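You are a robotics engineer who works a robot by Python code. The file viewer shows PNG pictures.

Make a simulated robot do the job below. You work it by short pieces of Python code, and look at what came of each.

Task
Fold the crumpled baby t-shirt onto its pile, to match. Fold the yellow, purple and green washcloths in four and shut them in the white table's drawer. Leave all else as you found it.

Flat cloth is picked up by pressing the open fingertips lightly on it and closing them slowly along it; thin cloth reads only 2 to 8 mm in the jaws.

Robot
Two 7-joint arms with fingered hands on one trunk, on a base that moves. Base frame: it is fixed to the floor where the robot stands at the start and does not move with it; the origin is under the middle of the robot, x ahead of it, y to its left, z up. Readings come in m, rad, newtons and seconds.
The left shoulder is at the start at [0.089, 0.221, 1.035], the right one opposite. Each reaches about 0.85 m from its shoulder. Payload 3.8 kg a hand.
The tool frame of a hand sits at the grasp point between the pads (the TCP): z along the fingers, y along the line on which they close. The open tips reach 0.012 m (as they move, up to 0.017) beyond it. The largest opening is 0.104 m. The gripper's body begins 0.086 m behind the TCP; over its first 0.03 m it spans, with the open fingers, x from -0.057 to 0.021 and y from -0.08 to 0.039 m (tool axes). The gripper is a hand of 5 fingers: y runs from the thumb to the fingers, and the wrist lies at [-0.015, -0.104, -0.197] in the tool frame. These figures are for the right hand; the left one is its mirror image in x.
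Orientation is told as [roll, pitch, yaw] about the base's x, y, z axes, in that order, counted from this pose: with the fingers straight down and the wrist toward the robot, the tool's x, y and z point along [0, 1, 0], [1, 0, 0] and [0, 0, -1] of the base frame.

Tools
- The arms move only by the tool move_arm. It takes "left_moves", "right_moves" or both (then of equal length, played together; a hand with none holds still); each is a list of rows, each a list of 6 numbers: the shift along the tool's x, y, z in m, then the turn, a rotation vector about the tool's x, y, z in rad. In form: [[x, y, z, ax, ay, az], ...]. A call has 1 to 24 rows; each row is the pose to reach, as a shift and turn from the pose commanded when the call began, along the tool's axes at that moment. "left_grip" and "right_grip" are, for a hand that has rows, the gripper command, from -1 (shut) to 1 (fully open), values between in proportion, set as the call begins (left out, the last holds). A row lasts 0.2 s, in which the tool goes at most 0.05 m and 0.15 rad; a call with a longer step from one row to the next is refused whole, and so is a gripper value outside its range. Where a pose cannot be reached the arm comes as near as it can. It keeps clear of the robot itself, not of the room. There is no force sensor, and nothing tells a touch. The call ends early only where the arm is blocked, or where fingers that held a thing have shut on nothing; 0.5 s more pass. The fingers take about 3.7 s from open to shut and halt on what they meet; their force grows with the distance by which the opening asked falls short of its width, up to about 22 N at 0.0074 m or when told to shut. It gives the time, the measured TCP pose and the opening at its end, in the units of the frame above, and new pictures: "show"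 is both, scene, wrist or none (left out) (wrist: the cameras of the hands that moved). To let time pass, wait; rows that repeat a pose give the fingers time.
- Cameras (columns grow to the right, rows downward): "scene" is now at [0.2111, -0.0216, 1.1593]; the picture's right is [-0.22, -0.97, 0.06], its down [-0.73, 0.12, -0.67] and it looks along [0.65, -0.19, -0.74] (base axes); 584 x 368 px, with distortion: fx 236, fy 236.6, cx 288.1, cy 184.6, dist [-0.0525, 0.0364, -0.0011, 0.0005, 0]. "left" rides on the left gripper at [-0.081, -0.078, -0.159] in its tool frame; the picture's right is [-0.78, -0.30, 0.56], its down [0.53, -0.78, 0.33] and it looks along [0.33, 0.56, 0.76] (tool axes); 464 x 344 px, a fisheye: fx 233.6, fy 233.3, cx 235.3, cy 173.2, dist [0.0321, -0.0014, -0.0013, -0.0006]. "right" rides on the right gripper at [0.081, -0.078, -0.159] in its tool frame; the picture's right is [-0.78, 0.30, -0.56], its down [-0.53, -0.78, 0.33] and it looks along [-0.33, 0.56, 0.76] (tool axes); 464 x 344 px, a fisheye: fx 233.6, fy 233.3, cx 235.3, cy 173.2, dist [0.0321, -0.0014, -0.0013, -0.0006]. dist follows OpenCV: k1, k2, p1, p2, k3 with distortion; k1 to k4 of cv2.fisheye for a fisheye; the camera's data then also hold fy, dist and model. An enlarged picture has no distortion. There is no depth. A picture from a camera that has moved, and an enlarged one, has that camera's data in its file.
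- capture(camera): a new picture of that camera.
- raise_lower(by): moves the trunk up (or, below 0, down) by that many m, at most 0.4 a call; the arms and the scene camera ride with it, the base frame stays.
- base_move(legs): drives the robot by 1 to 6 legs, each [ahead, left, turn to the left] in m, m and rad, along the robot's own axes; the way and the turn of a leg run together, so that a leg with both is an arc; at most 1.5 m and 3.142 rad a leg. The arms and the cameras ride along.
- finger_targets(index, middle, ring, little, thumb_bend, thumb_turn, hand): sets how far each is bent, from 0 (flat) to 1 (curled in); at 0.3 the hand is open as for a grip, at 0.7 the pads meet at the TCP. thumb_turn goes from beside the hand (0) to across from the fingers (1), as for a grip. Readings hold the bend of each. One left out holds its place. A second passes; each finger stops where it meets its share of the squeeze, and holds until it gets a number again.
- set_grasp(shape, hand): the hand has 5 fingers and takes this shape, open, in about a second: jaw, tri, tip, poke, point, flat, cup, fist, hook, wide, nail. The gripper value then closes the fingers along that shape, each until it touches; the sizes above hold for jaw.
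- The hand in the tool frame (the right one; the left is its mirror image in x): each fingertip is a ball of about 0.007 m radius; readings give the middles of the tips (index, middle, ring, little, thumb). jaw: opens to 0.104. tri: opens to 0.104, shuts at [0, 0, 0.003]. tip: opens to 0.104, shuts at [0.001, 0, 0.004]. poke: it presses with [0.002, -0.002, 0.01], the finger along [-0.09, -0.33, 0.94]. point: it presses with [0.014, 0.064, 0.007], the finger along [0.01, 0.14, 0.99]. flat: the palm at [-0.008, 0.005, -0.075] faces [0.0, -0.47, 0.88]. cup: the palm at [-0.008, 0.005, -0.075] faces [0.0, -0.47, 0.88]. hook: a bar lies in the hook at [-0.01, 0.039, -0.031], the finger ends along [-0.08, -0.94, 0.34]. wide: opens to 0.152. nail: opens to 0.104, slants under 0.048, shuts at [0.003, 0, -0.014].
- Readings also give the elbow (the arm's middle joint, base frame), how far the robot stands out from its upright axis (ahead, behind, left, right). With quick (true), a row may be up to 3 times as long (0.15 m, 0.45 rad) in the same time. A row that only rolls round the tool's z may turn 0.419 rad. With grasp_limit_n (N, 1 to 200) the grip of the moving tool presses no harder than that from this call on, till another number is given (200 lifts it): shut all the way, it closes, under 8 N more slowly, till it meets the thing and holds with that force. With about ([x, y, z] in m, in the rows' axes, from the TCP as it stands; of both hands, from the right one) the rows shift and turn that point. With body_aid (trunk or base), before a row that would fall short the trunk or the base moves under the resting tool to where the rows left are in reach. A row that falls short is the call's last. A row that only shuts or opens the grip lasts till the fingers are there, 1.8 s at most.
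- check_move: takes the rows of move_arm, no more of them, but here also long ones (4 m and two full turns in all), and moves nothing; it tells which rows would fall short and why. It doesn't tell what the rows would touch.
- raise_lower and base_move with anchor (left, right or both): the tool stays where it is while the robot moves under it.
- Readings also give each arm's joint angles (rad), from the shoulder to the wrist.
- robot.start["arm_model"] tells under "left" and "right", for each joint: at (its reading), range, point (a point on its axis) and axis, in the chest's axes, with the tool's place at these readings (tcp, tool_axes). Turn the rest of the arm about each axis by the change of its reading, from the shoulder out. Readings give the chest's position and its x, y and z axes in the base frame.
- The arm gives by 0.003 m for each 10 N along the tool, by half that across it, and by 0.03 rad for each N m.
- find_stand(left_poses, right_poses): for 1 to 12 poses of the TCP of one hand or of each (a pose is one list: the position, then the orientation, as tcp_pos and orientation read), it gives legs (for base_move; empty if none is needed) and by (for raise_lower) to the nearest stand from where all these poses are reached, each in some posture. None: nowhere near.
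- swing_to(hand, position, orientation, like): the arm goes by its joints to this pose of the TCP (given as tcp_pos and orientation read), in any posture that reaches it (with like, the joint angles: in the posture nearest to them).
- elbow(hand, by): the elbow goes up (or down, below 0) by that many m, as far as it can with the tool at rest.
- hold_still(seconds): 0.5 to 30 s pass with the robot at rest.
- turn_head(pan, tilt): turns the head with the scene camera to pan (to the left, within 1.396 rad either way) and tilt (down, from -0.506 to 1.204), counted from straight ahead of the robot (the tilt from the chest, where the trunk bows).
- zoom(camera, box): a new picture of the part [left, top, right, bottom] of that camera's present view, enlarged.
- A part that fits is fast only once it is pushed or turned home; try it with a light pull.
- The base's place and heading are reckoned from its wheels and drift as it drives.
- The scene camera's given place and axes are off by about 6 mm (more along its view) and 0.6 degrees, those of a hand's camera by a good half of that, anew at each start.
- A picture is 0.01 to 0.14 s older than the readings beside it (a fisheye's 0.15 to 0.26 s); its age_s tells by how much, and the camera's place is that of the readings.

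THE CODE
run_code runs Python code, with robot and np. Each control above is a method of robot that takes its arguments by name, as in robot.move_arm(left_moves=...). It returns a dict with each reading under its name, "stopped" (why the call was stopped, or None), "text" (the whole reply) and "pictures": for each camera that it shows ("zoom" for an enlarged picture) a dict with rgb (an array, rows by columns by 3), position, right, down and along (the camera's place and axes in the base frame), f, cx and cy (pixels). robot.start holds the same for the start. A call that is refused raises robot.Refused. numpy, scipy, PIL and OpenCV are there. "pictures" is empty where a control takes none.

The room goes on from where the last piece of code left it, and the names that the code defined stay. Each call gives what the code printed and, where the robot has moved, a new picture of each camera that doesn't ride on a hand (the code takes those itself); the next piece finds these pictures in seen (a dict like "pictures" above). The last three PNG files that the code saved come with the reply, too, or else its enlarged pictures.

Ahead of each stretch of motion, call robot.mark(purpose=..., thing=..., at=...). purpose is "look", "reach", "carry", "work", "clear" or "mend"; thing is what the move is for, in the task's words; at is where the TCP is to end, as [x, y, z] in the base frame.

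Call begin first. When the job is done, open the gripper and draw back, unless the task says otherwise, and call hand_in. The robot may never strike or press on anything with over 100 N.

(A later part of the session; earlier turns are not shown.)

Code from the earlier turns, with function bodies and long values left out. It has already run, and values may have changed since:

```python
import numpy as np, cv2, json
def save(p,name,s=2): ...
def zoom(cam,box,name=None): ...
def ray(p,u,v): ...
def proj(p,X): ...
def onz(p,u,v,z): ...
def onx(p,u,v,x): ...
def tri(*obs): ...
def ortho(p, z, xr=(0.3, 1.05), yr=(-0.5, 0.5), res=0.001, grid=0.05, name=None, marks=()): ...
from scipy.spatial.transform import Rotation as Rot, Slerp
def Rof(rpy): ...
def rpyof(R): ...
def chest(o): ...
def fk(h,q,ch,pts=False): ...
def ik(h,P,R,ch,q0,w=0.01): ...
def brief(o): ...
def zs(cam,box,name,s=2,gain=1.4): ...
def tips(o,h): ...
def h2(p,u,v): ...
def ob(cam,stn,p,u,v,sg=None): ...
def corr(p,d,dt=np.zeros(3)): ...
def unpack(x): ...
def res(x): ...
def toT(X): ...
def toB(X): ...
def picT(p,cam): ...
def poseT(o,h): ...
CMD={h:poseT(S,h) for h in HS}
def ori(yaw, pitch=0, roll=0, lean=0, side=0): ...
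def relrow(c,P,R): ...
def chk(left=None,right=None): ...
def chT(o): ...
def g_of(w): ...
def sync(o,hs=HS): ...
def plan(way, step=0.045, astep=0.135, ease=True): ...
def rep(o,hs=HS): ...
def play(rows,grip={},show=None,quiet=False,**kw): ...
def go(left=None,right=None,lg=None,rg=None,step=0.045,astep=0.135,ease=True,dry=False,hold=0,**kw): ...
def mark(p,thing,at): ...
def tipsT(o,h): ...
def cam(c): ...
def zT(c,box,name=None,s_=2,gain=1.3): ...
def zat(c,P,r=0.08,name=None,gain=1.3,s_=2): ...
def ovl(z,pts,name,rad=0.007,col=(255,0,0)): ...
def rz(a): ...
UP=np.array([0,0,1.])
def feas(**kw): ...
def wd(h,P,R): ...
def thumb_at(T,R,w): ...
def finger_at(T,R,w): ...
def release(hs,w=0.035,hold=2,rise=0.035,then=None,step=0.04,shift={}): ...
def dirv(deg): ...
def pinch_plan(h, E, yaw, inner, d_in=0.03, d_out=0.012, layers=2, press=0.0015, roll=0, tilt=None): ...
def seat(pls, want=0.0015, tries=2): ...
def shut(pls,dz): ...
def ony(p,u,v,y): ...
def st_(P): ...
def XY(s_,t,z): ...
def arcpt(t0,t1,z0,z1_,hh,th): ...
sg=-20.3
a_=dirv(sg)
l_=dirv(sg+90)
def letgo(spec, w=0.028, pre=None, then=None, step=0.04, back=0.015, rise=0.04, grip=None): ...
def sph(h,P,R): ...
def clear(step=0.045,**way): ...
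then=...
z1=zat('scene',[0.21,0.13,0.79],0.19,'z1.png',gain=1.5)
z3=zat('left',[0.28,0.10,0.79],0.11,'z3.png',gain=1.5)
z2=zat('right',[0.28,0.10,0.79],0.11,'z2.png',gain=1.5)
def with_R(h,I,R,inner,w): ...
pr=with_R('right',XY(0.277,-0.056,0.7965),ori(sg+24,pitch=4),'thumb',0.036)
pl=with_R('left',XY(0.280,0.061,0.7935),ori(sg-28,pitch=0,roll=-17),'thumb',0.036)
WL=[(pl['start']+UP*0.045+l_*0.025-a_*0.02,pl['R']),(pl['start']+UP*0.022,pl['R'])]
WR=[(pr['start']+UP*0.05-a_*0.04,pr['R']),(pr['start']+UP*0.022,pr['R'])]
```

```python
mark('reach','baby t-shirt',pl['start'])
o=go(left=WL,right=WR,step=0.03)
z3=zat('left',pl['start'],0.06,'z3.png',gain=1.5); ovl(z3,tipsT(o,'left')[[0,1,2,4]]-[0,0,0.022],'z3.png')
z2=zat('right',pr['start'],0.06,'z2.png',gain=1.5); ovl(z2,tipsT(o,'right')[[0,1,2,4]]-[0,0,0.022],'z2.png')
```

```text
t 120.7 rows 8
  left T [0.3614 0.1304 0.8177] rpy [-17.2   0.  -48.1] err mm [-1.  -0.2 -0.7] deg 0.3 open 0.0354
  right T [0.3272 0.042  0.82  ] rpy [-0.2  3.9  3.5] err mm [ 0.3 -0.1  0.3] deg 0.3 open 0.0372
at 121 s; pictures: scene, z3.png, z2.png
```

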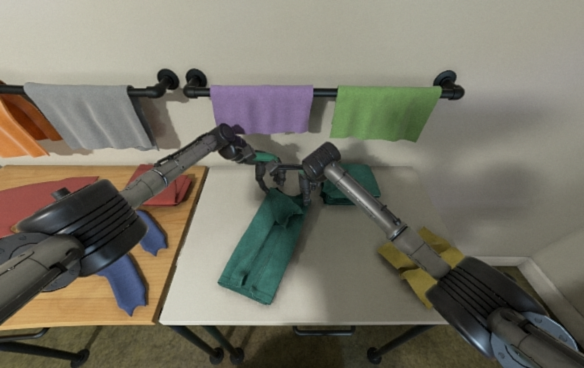

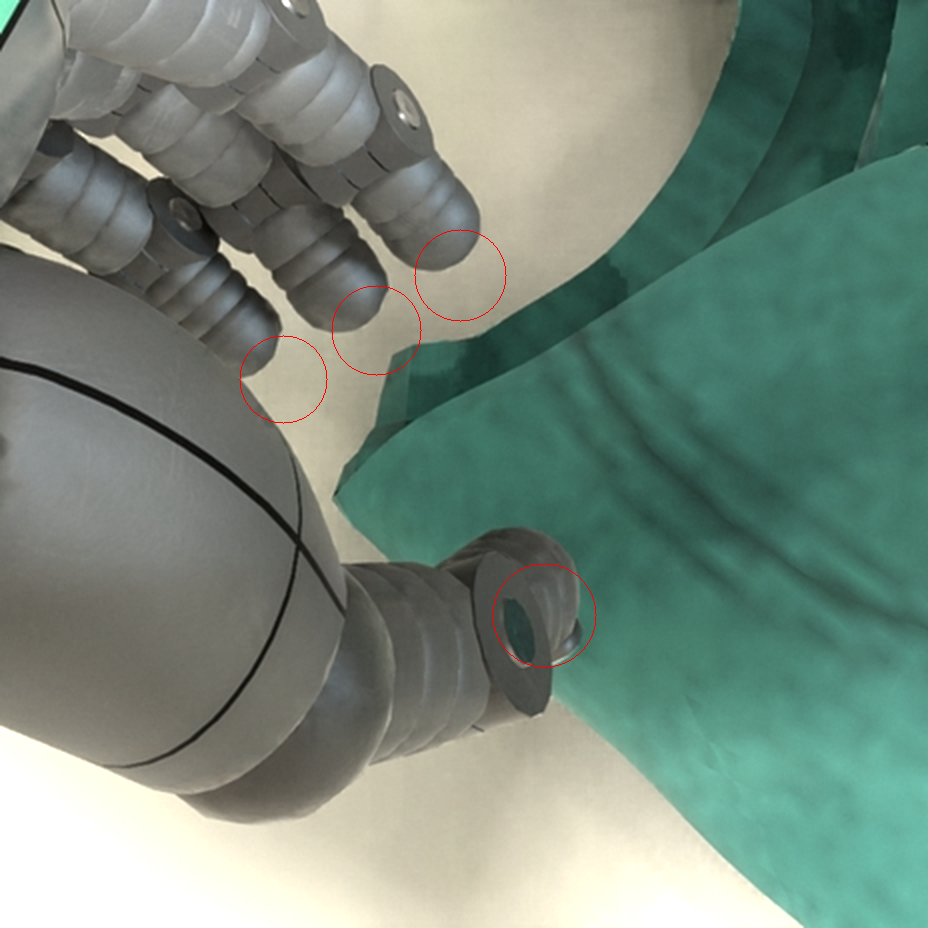

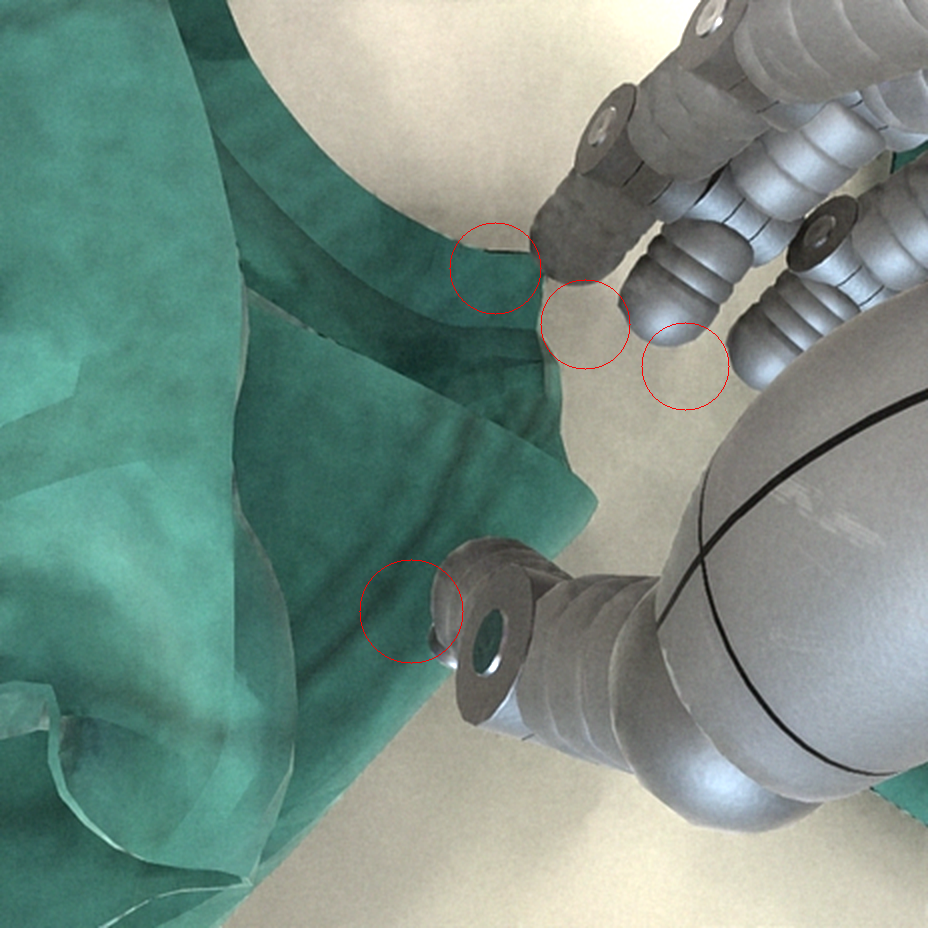

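```python
pr=with_R('right',XY(0.282,-0.058,0.7965),pr['R'],'thumb',0.036)
pl=with_R('left',XY(0.281,0.060,0.7925),pl['R'],'thumb',0.036)
o=go(left=[(pl['start'],pl['R'])],right=[(pr['start'],pr['R'])],step=0.012)
dz=seat({'left':pl,'right':pr},want=0.002)
o=shut({'left':pl,'right':pr},dz)
z3=zat('left',pl['start'],0.06,'z3.png',gain=1.5)
z2=zat('right',pr['start'],0.06,'z2.png',gain=1.5)
```

```text
t 121.6 rows 2
  left T [0.3629 0.1289 0.7974] rpy [-17.1  -0.3 -48.1] err mm [-0.1 -0.4  2. ] deg 0.4 open 0.0354
  right T [0.3311 0.0379 0.7999] rpy [-0.4  3.7  3.5] err mm [ 0.2 -0.5  2.2] deg 0.6 open 0.0372
touch mm {'left': np.float64(2.0), 'right': np.float64(2.2)} shift {'left': np.float64(0.0), 'right': np.float64(0.2)}
t 124.0 rows 9
  left T [0.351  0.1411 0.7974] rpy [-17.1  -0.3 -48.2] err mm [ 0.  -1.7  2. ] deg 0.4 open 0.0
  right T [0.313  0.0372 0.8005] rpy [-0.2  3.9  3.4] err mm [-0.  -0.1  1.3] deg 0.4 open 0.0
left [-0.0066  0.0046  0.0055  0.0135  0.0022  0.0043  0.0001 -0.0099  0.0043]
right [ 0.0073  0.0045  0.0051 -0.011   0.0016  0.0032 -0.0009 -0.0095  0.0032]
at 124 s; pictures: scene, z3.png, z2.png
```

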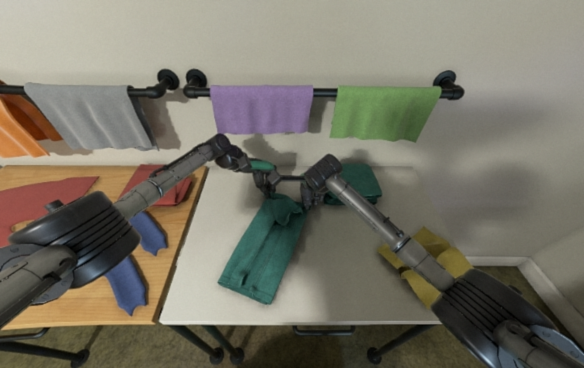

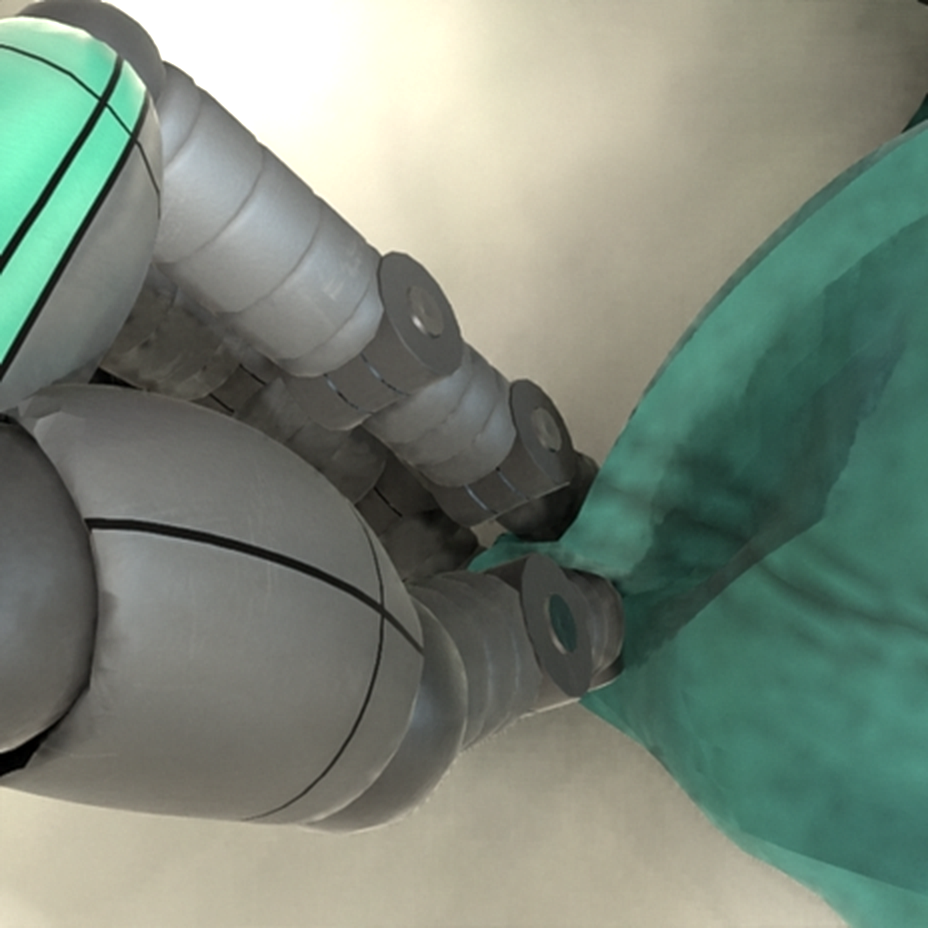

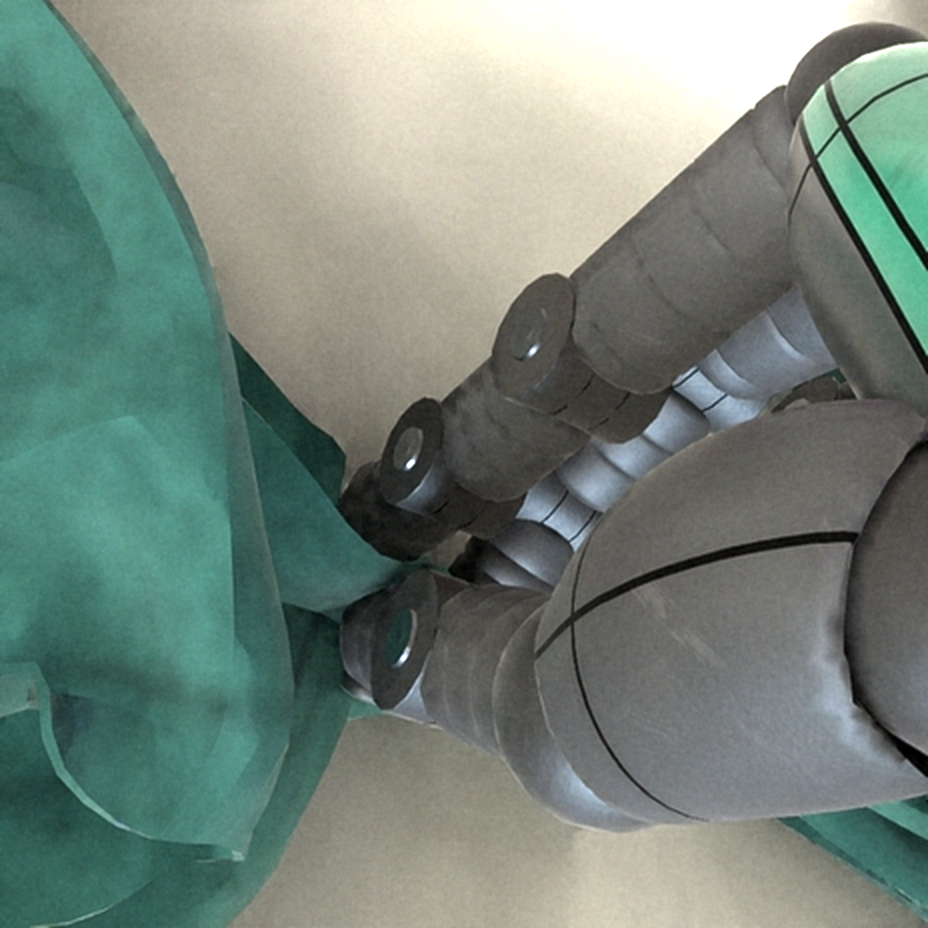

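```python
def about(axis,deg): return Rot.from_rotvec(np.array(axis)*np.radians(deg)).as_matrix()
RL0=CMD['left'][1].copy(); RR0=CMD['right'][1].copy(); tL0=st_(CMD['left'][0])[1]; tR0=st_(CMD['right'][0])[1]
def half(s_,z,ln): return (XY(s_,tL0,z-0.003),about(l_,-ln)@RL0),(XY(s_,tR0,z),about(l_,-ln)@RR0)
A=[half(0.289,0.812,0),half(0.279,0.848,2)]
mark('work','baby t-shirt',half(0.022,0.818,28)[0][0])
o=go(left=[x[0] for x in A],right=[x[1] for x in A],step=0.02)
z1=zat('scene',[0.21,0.13,0.79],0.19,'z1.png',gain=1.5)
z3=zat('left',CMD['left'][0],0.09,'z3.png',gain=1.5)
z2=zat('right',CMD['right'][0],0.09,'z2.png',gain=1.5)
```

```text
t 125.3 rows 4
  left T [0.341  0.1458 0.8446] rpy [-16.   -1.5 -48.1] err mm [-1.5 -0.1 -0.4] deg 0.3 open 0.0
  right T [0.3042 0.0404 0.8478] rpy [-0.7  2.3  3.3] err mm [ 0.6 -0.4 -0.2] deg 0.5 open 0.0
at 126 s; pictures: scene, z1.png, z3.png, z2.png
```

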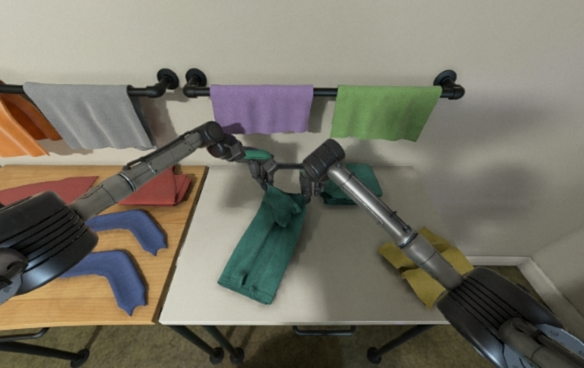

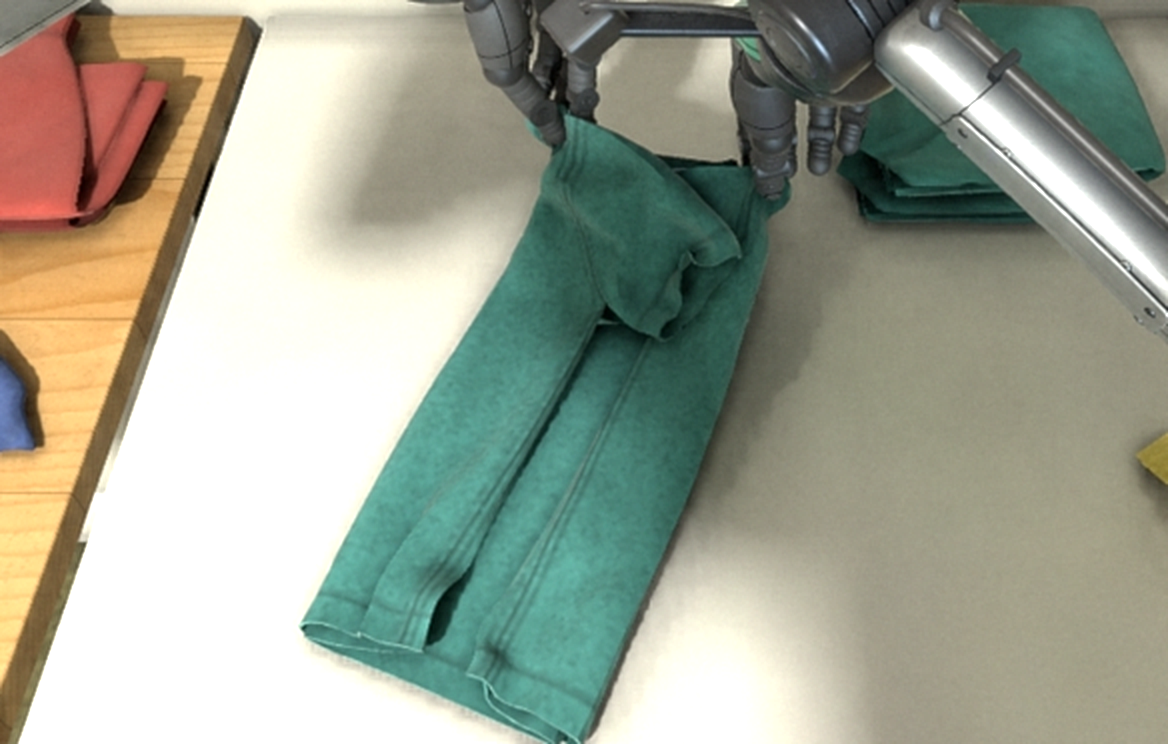

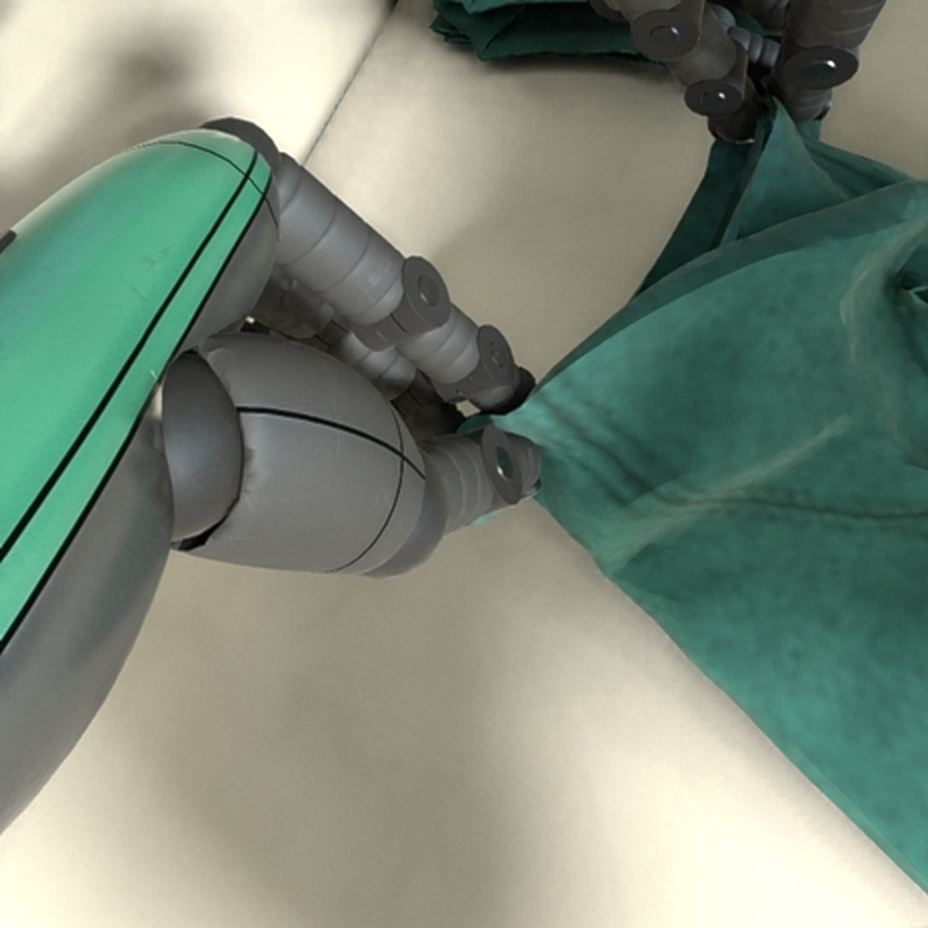

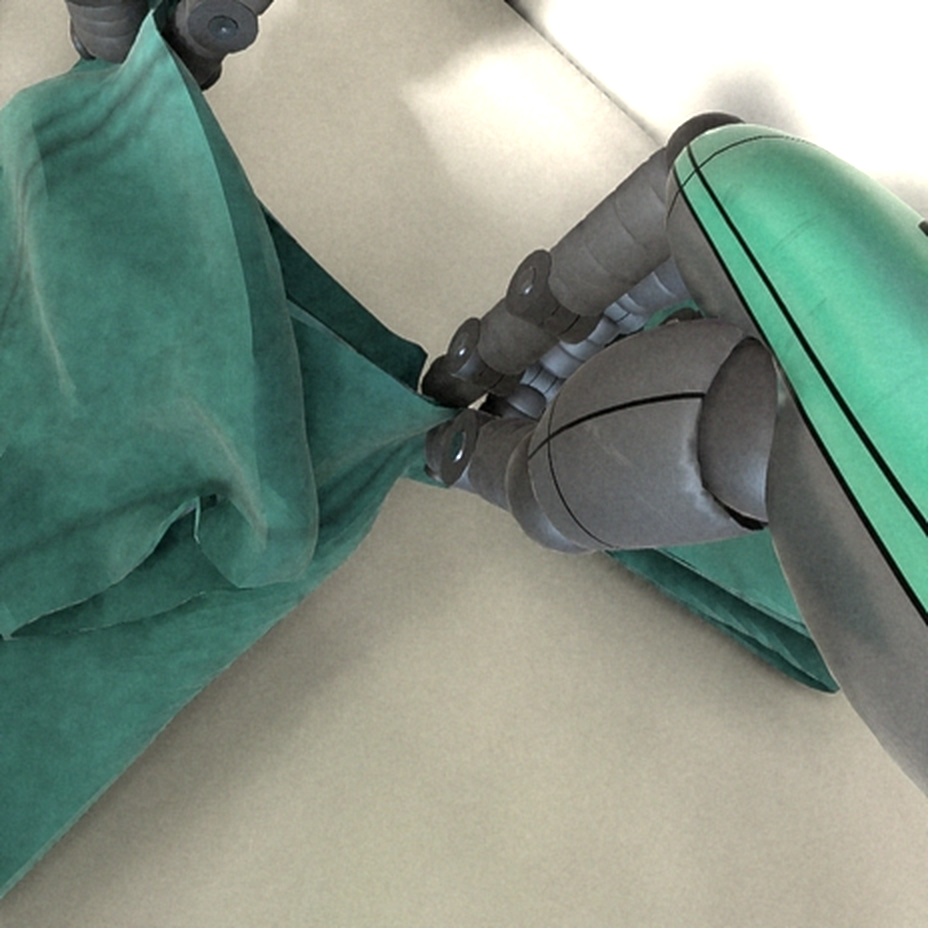

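```python
tL0+=0.002; tR0-=0.002
A=[half(0.25,0.89,5),half(0.205,0.915,9),half(0.15,0.922,13),half(0.09,0.903,18),half(0.045,0.865,23),half(0.024,0.822,27)]
WL=[x[0] for x in A]; WR=[x[1] for x in A]
clear(left=WL,right=WR); print([wd('right',*w) for w in WR],[wd('left',*w) for w in WL])
if feas(left=WL,right=WR):
    o=go(left=WL,right=WR,step=0.04)
    z1=zat('scene',[0.15,0.15,0.79],0.15,'z1.png',gain=1.5)
    z3=zat('left',[0.12,0.17,0.80],0.10,'z3.png',gain=1.5)
    z2=zat('right',[0.12,0.17,0.80],0.10,'z2.png',gain=1.5)
```

```text
hands 0.023 0 [5, 5] rail/cloths (-0.007, 0, 2) table (0.042, 8, 7) rows 9
[0.453, 0.409, 0.369, 0.346, 0.353, 0.379] [0.534, 0.476, 0.416, 0.363, 0.343, 0.357]
t 128.1 rows 10
  left T [0.1037 0.236  0.8186] rpy [ -3.7 -23.6 -51.1] err mm [-0.4 -0.3 -0.4] deg 0.1 open 0.0
  right T [0.0641 0.1281 0.8227] rpy [-11.2 -20.8   5. ] err mm [0.3 0.7 0.7] deg 0.4 open 0.0
at 129 s; pictures: scene, z1.png, z3.png, z2.png
```

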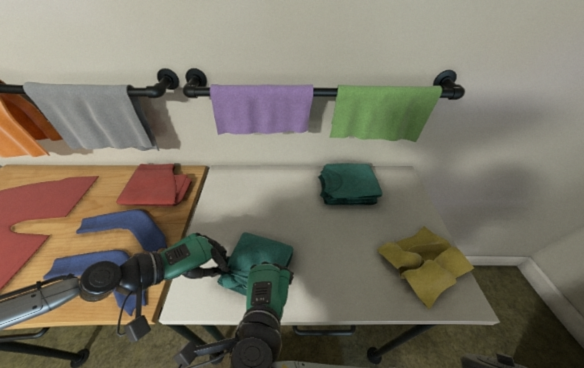

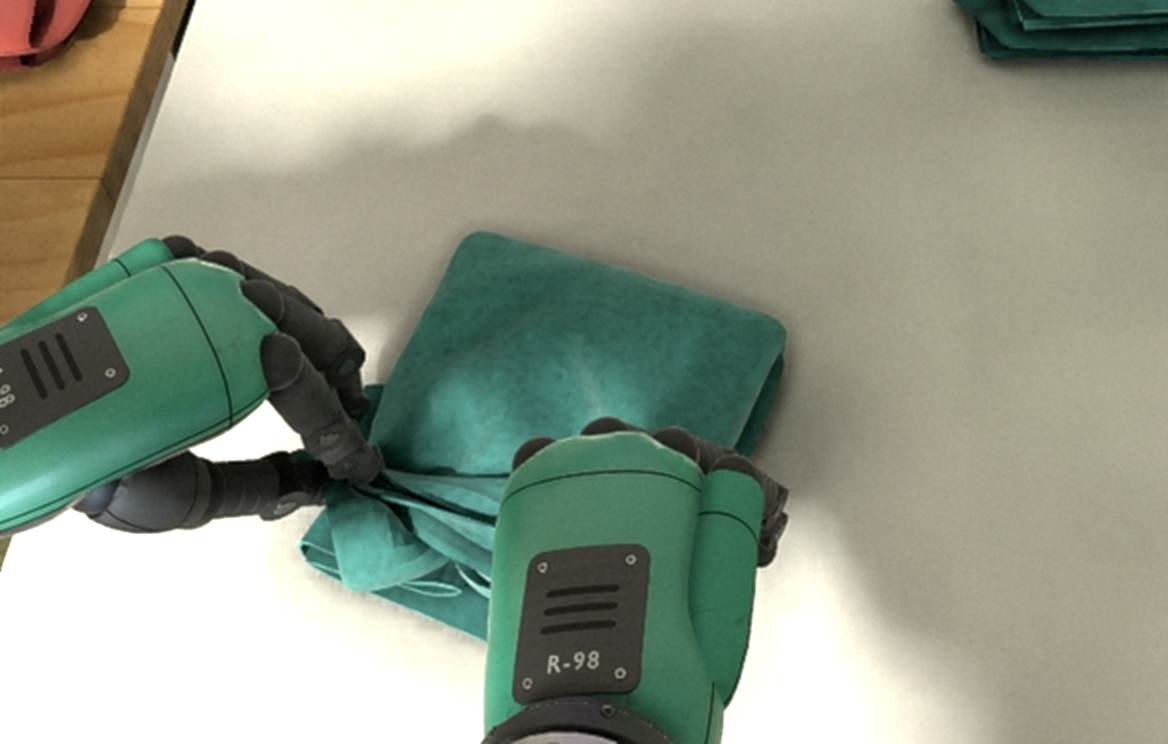

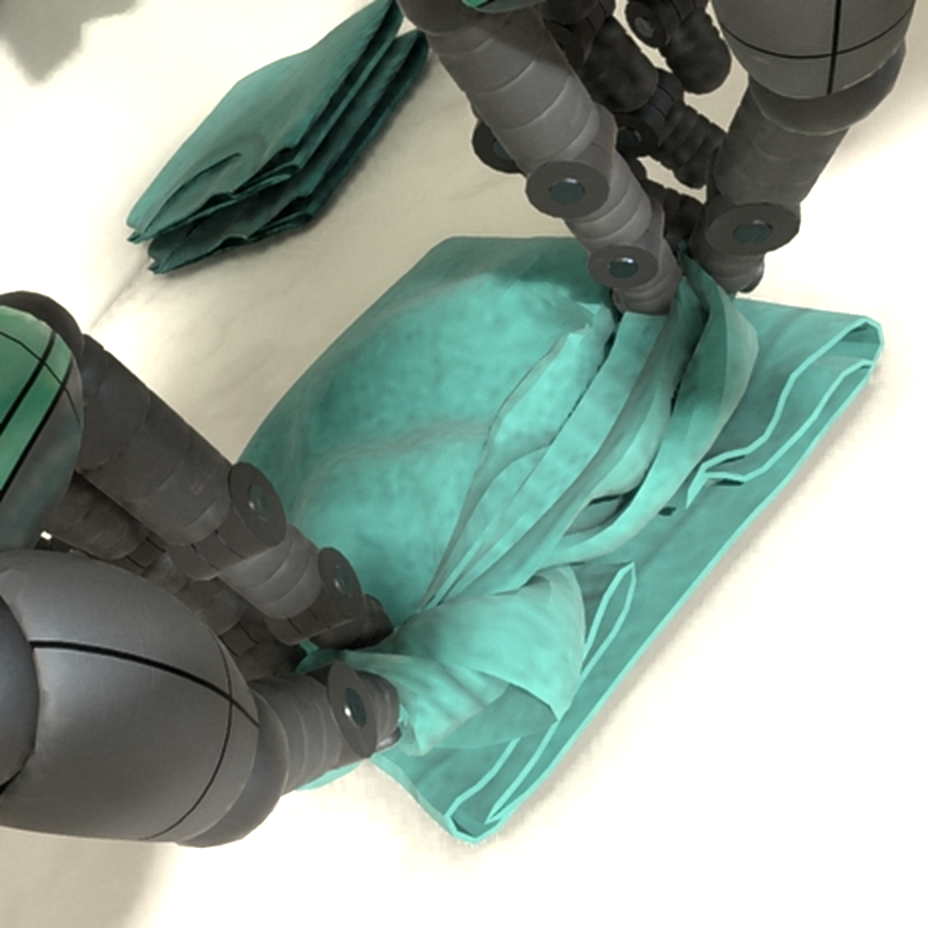

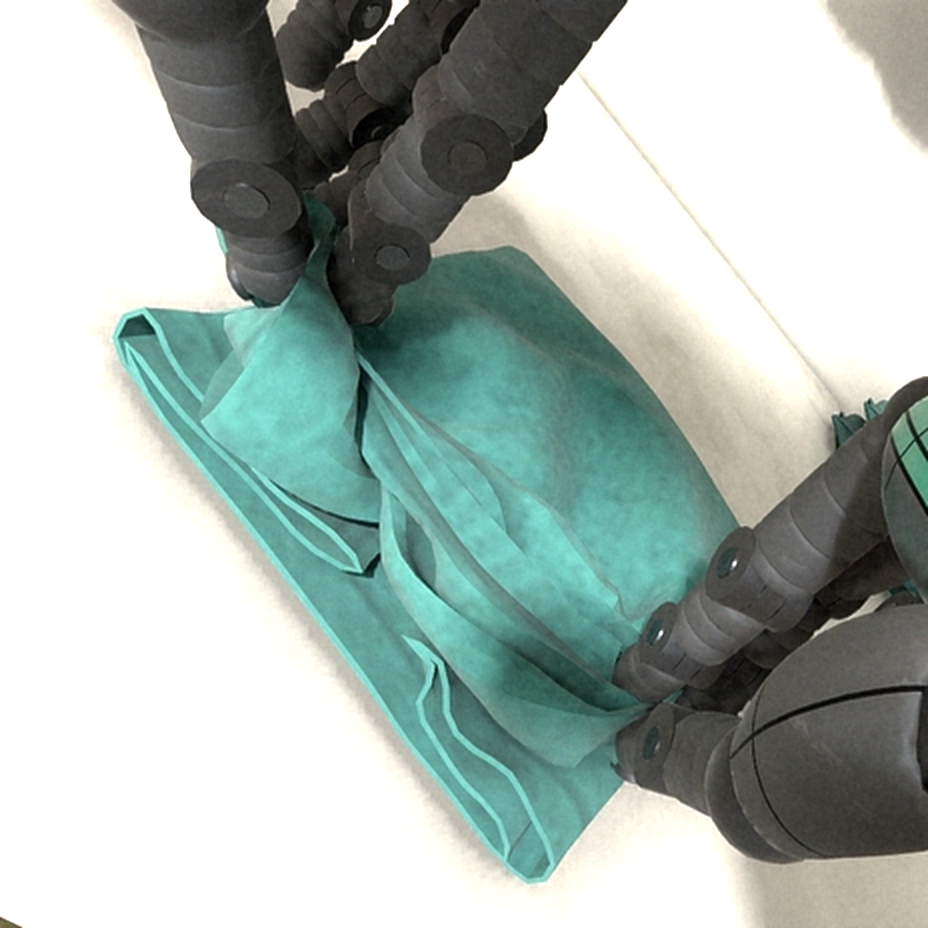

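```python
for n,ob_ in dict(foldL=[(z1,474,234),(z2,508,248)],foldR=[(z1,784,330),(z3,445,240)],hemL=[(z1,301,546),(z3,472,841),(z2,118,335)],hemR=[(z3,880,335),(z2,535,880)],slv=[(z1,350,588),(z3,556,719),(z2,203,418)],top=[(z1,590,385),(z3,420,432),(z2,565,410)]).items():
    X_,e=tri(*ob_); print(n,X_,st_(X_),e)
print(st_(onz(z1,366,387,0.79)),st_(onz(z1,474,234,0.795)),st_(onz(z1,784,330,0.795)))
z1=zat('scene',XY(0.06,0.06,0.8),0.06,'z1.png',gain=1.6)
```

```text
foldL [0.2046 0.2056 0.8054] [0.1289 0.0654 0.8054] [0.004 0.004]
foldR [0.1597 0.0753 0.8064] [ 0.132  -0.0724  0.8064] [0.0008 0.0008]
hemL [0.0813 0.2522 0.7871] [-0.0029  0.0663  0.7871] [0.0017 0.0033 0.0024]
hemR [0.0298 0.1315 0.7915] [-0.0093 -0.0648  0.7915] [0.0015 0.0015]
slv [0.0639 0.2303 0.7992] [-0.0116  0.0397  0.7992] [0.0025 0.0023 0.0035]
top [0.1374 0.1597 0.806 ] [ 0.0818 -0.001   0.806 ] [0.0107 0.0084 0.0162]
[0.0603 0.0747 0.79  ] [0.1343 0.0655 0.795 ] [ 0.1375 -0.0711  0.795 ]
at 132 s; pictures: z1.png
```

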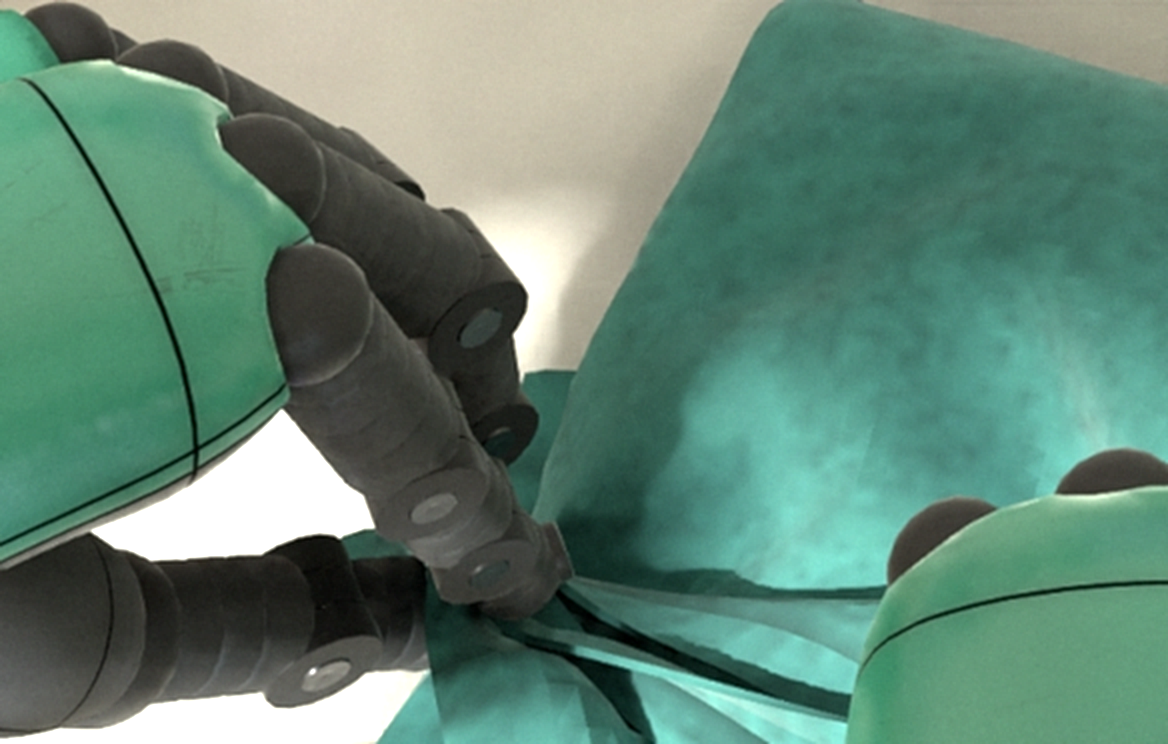

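```python
A=[half(0.05,0.858,23),half(0.10,0.893,17),half(0.16,0.910,10),half(0.21,0.900,5),half(0.245,0.875,3)]
WL=[x[0] for x in A]; WR=[x[1] for x in A]
mark('mend','baby t-shirt',WL[-1][0])
if feas(left=WL,right=WR):
    o=go(left=WL,right=WR,step=0.035)
    z1=zat('scene',[0.19,0.14,0.80],0.17,'z1.png',gain=1.5)
    z3=zat('left',[0.24,0.12,0.83],0.10,'z3.png',gain=1.5)
    z2=zat('right',[0.24,0.12,0.83],0.10,'z2.png',gain=1.5)
```

```text
t 134.8 rows 9
  left T [0.3102 0.1597 0.8715] rpy [-15.6  -2.7 -48.5] err mm [-1.1  0.1 -0.5] deg 0.2 open 0.0
  right T [0.2712 0.0507 0.8753] rpy [-1.1  1.3  3.5] err mm [0.1 0.  0.3] deg 0.2 open 0.0
at 135 s; pictures: scene, z1.png, z3.png, z2.png
```

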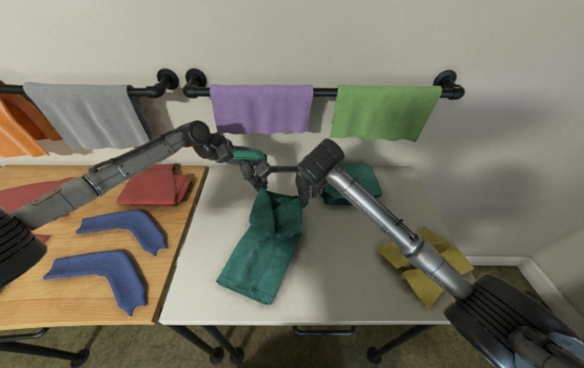

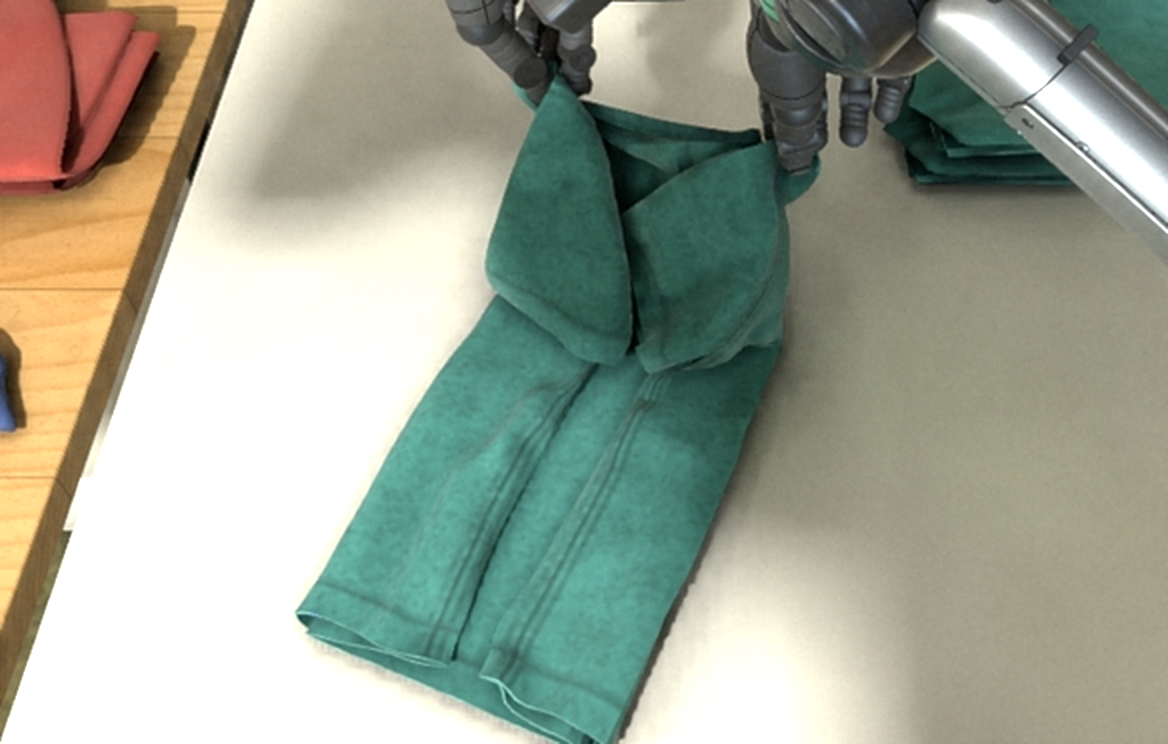

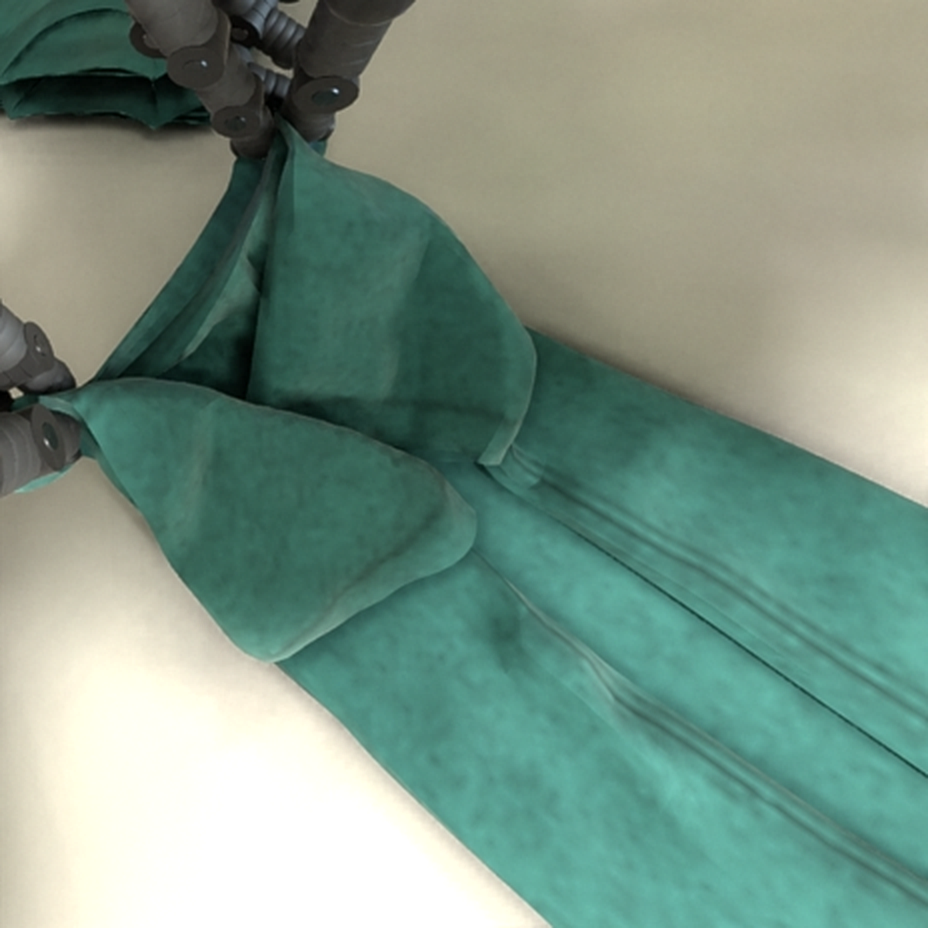

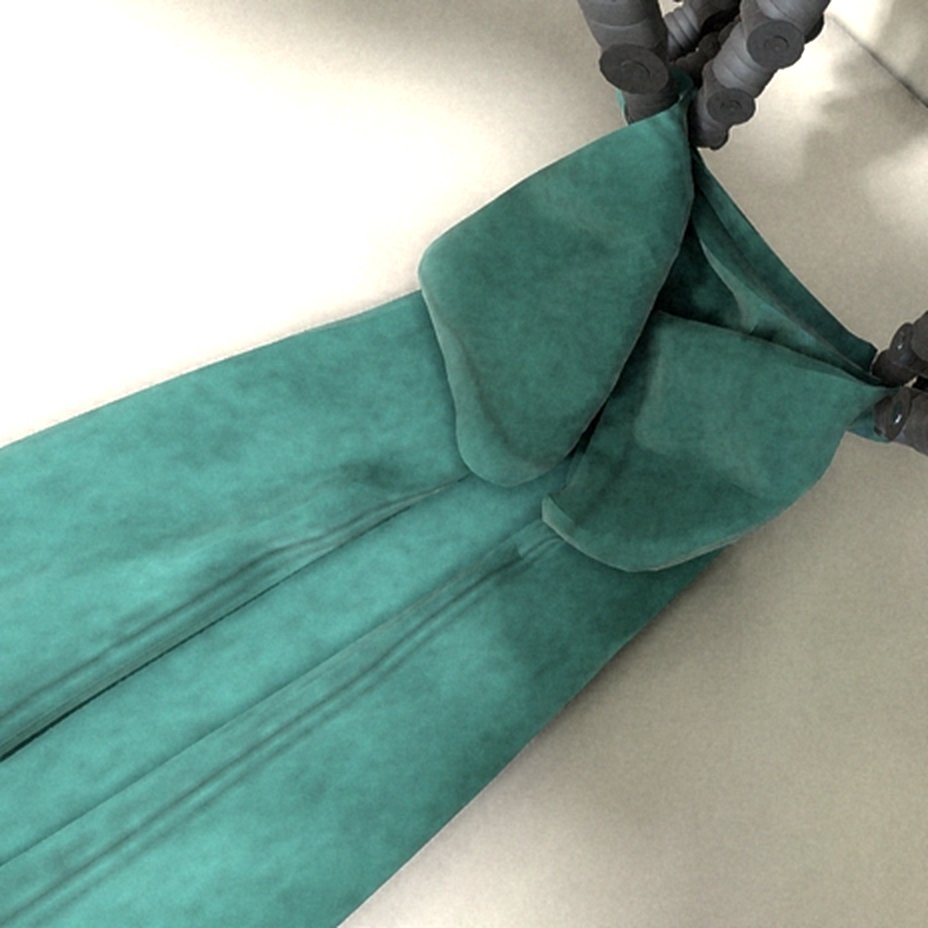

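```python
A=[half(0.275,0.845,2),half(0.293,0.812,2)]
WL=[x[0] for x in A]; WR=[x[1] for x in A]
mark('mend','baby t-shirt',WL[-1][0])
if feas(left=WL,right=WR):
    o=go(left=WL,right=WR,step=0.025)
    z1=zat('scene',[0.19,0.14,0.80],0.17,'z1.png',gain=1.5)
    z3=zat('left',[0.28,0.11,0.80],0.09,'z3.png',gain=1.6)
    z2=zat('right',[0.28,0.11,0.80],0.09,'z2.png',gain=1.6)
```

```text
t 136.6 rows 5
  left T [0.3555 0.1425 0.8086] rpy [-16.3  -1.8 -48.5] err mm [-0.8 -0.5 -0.4] deg 0.3 open 0.0
  right T [0.3165 0.034  0.8122] rpy [-0.7  2.   3.6] err mm [ 0.4 -0.   0.2] deg 0.2 open 0.0
at 137 s; pictures: scene, z1.png, z3.png, z2.png
```

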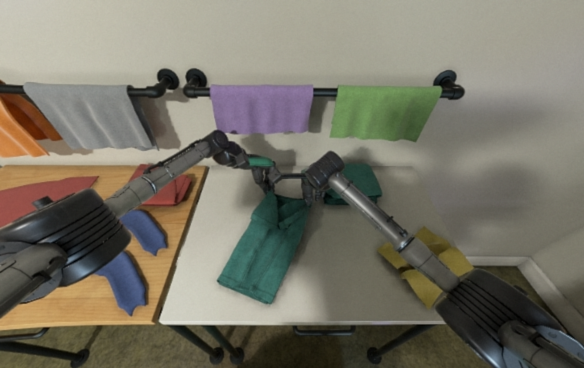

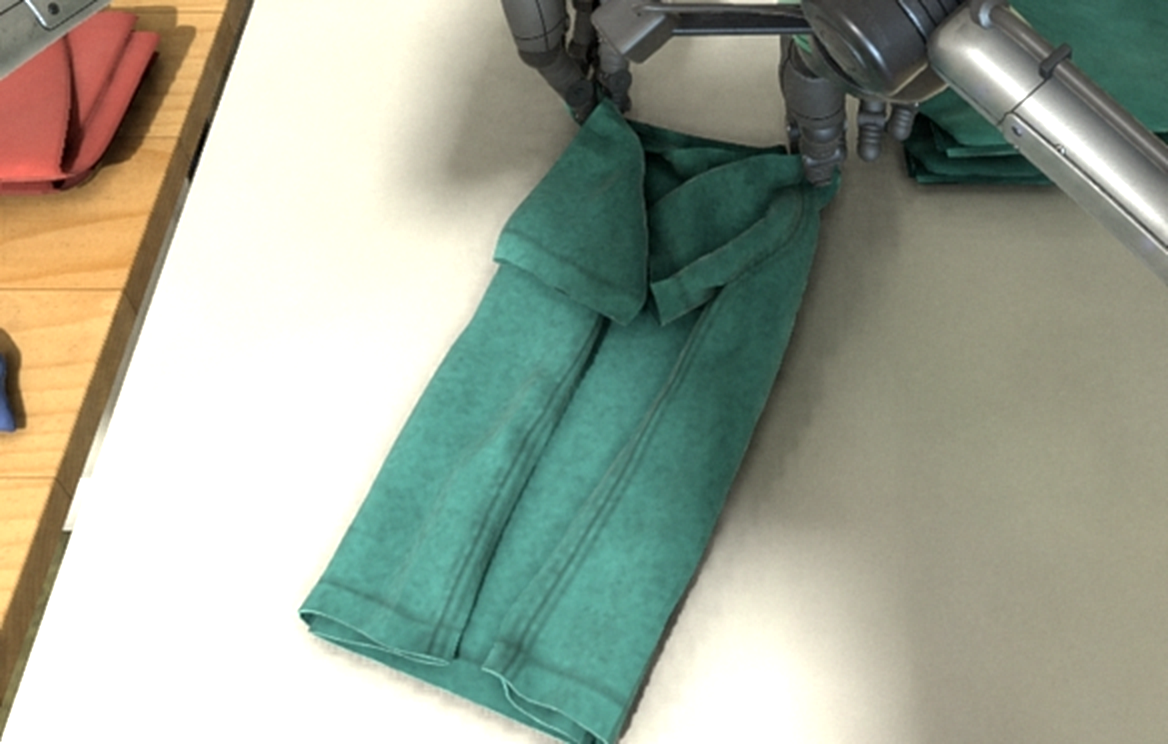

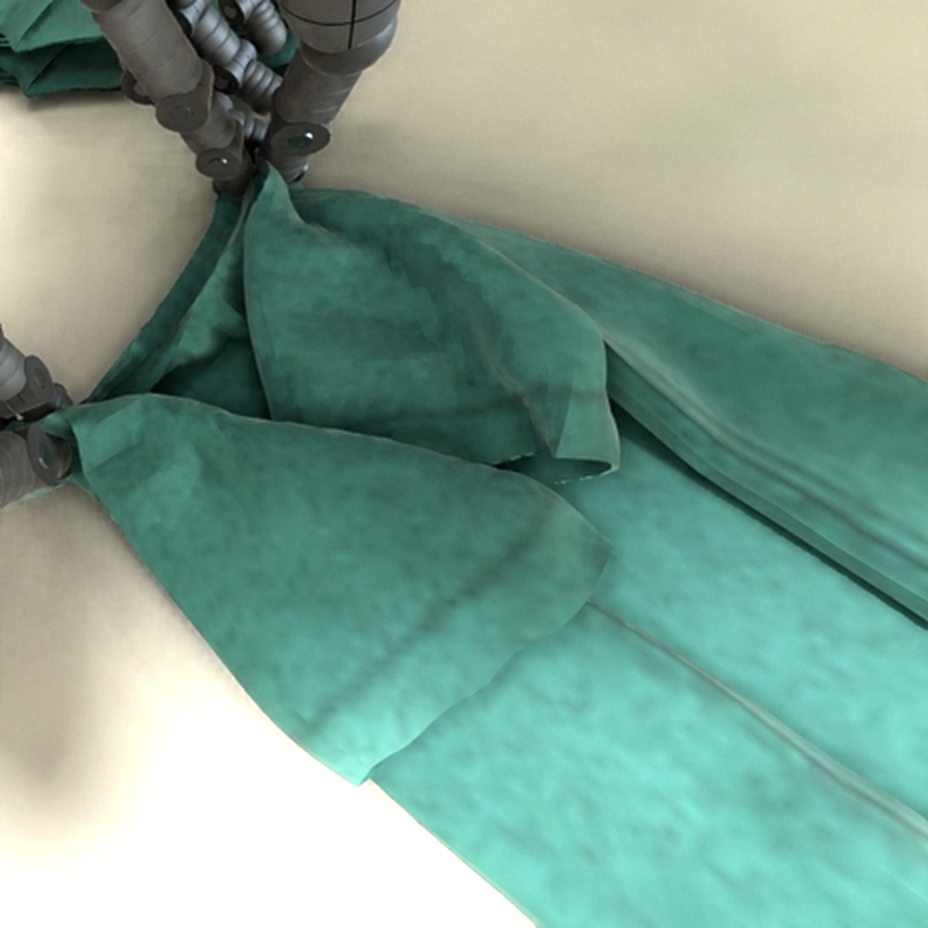

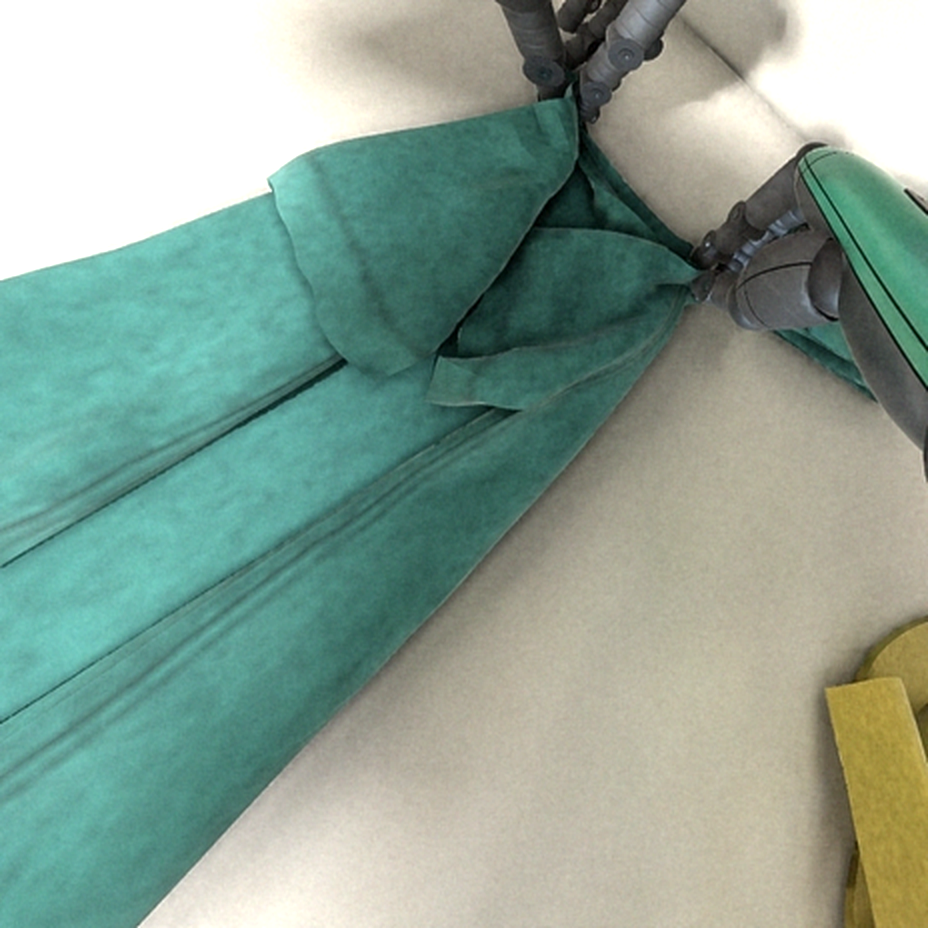

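```python
A=[half(0.272,0.852,4),half(0.225,0.888,8),half(0.17,0.902,14),half(0.12,0.876,21),half(0.08,0.843,27),half(0.055,0.822,31)]
WL=[x[0] for x in A]; WR=[x[1] for x in A]
mark('work','baby t-shirt',WL[-1][0])
if feas(left=WL,right=WR):
    o=go(left=WL,right=WR,step=0.035)
    z1=zat('scene',[0.15,0.15,0.79],0.13,'z1.png',gain=1.5)
    z3=zat('left',[0.13,0.165,0.80],0.10,'z3.png',gain=1.4)
    z2=zat('right',[0.13,0.165,0.80],0.10,'z2.png',gain=1.4)
```

```text
t 139.2 rows 10
  left T [0.1325 0.2254 0.8186] rpy [ -1.3 -26.9 -52.1] err mm [-0.7 -0.1 -0.4] deg 0.2 open 0.0
  right T [0.0934 0.1168 0.8224] rpy [-13.5 -24.1   6.2] err mm [0.6 0.2 0.4] deg 0.2 open 0.0
at 140 s; pictures: scene, z1.png, z3.png, z2.png
```

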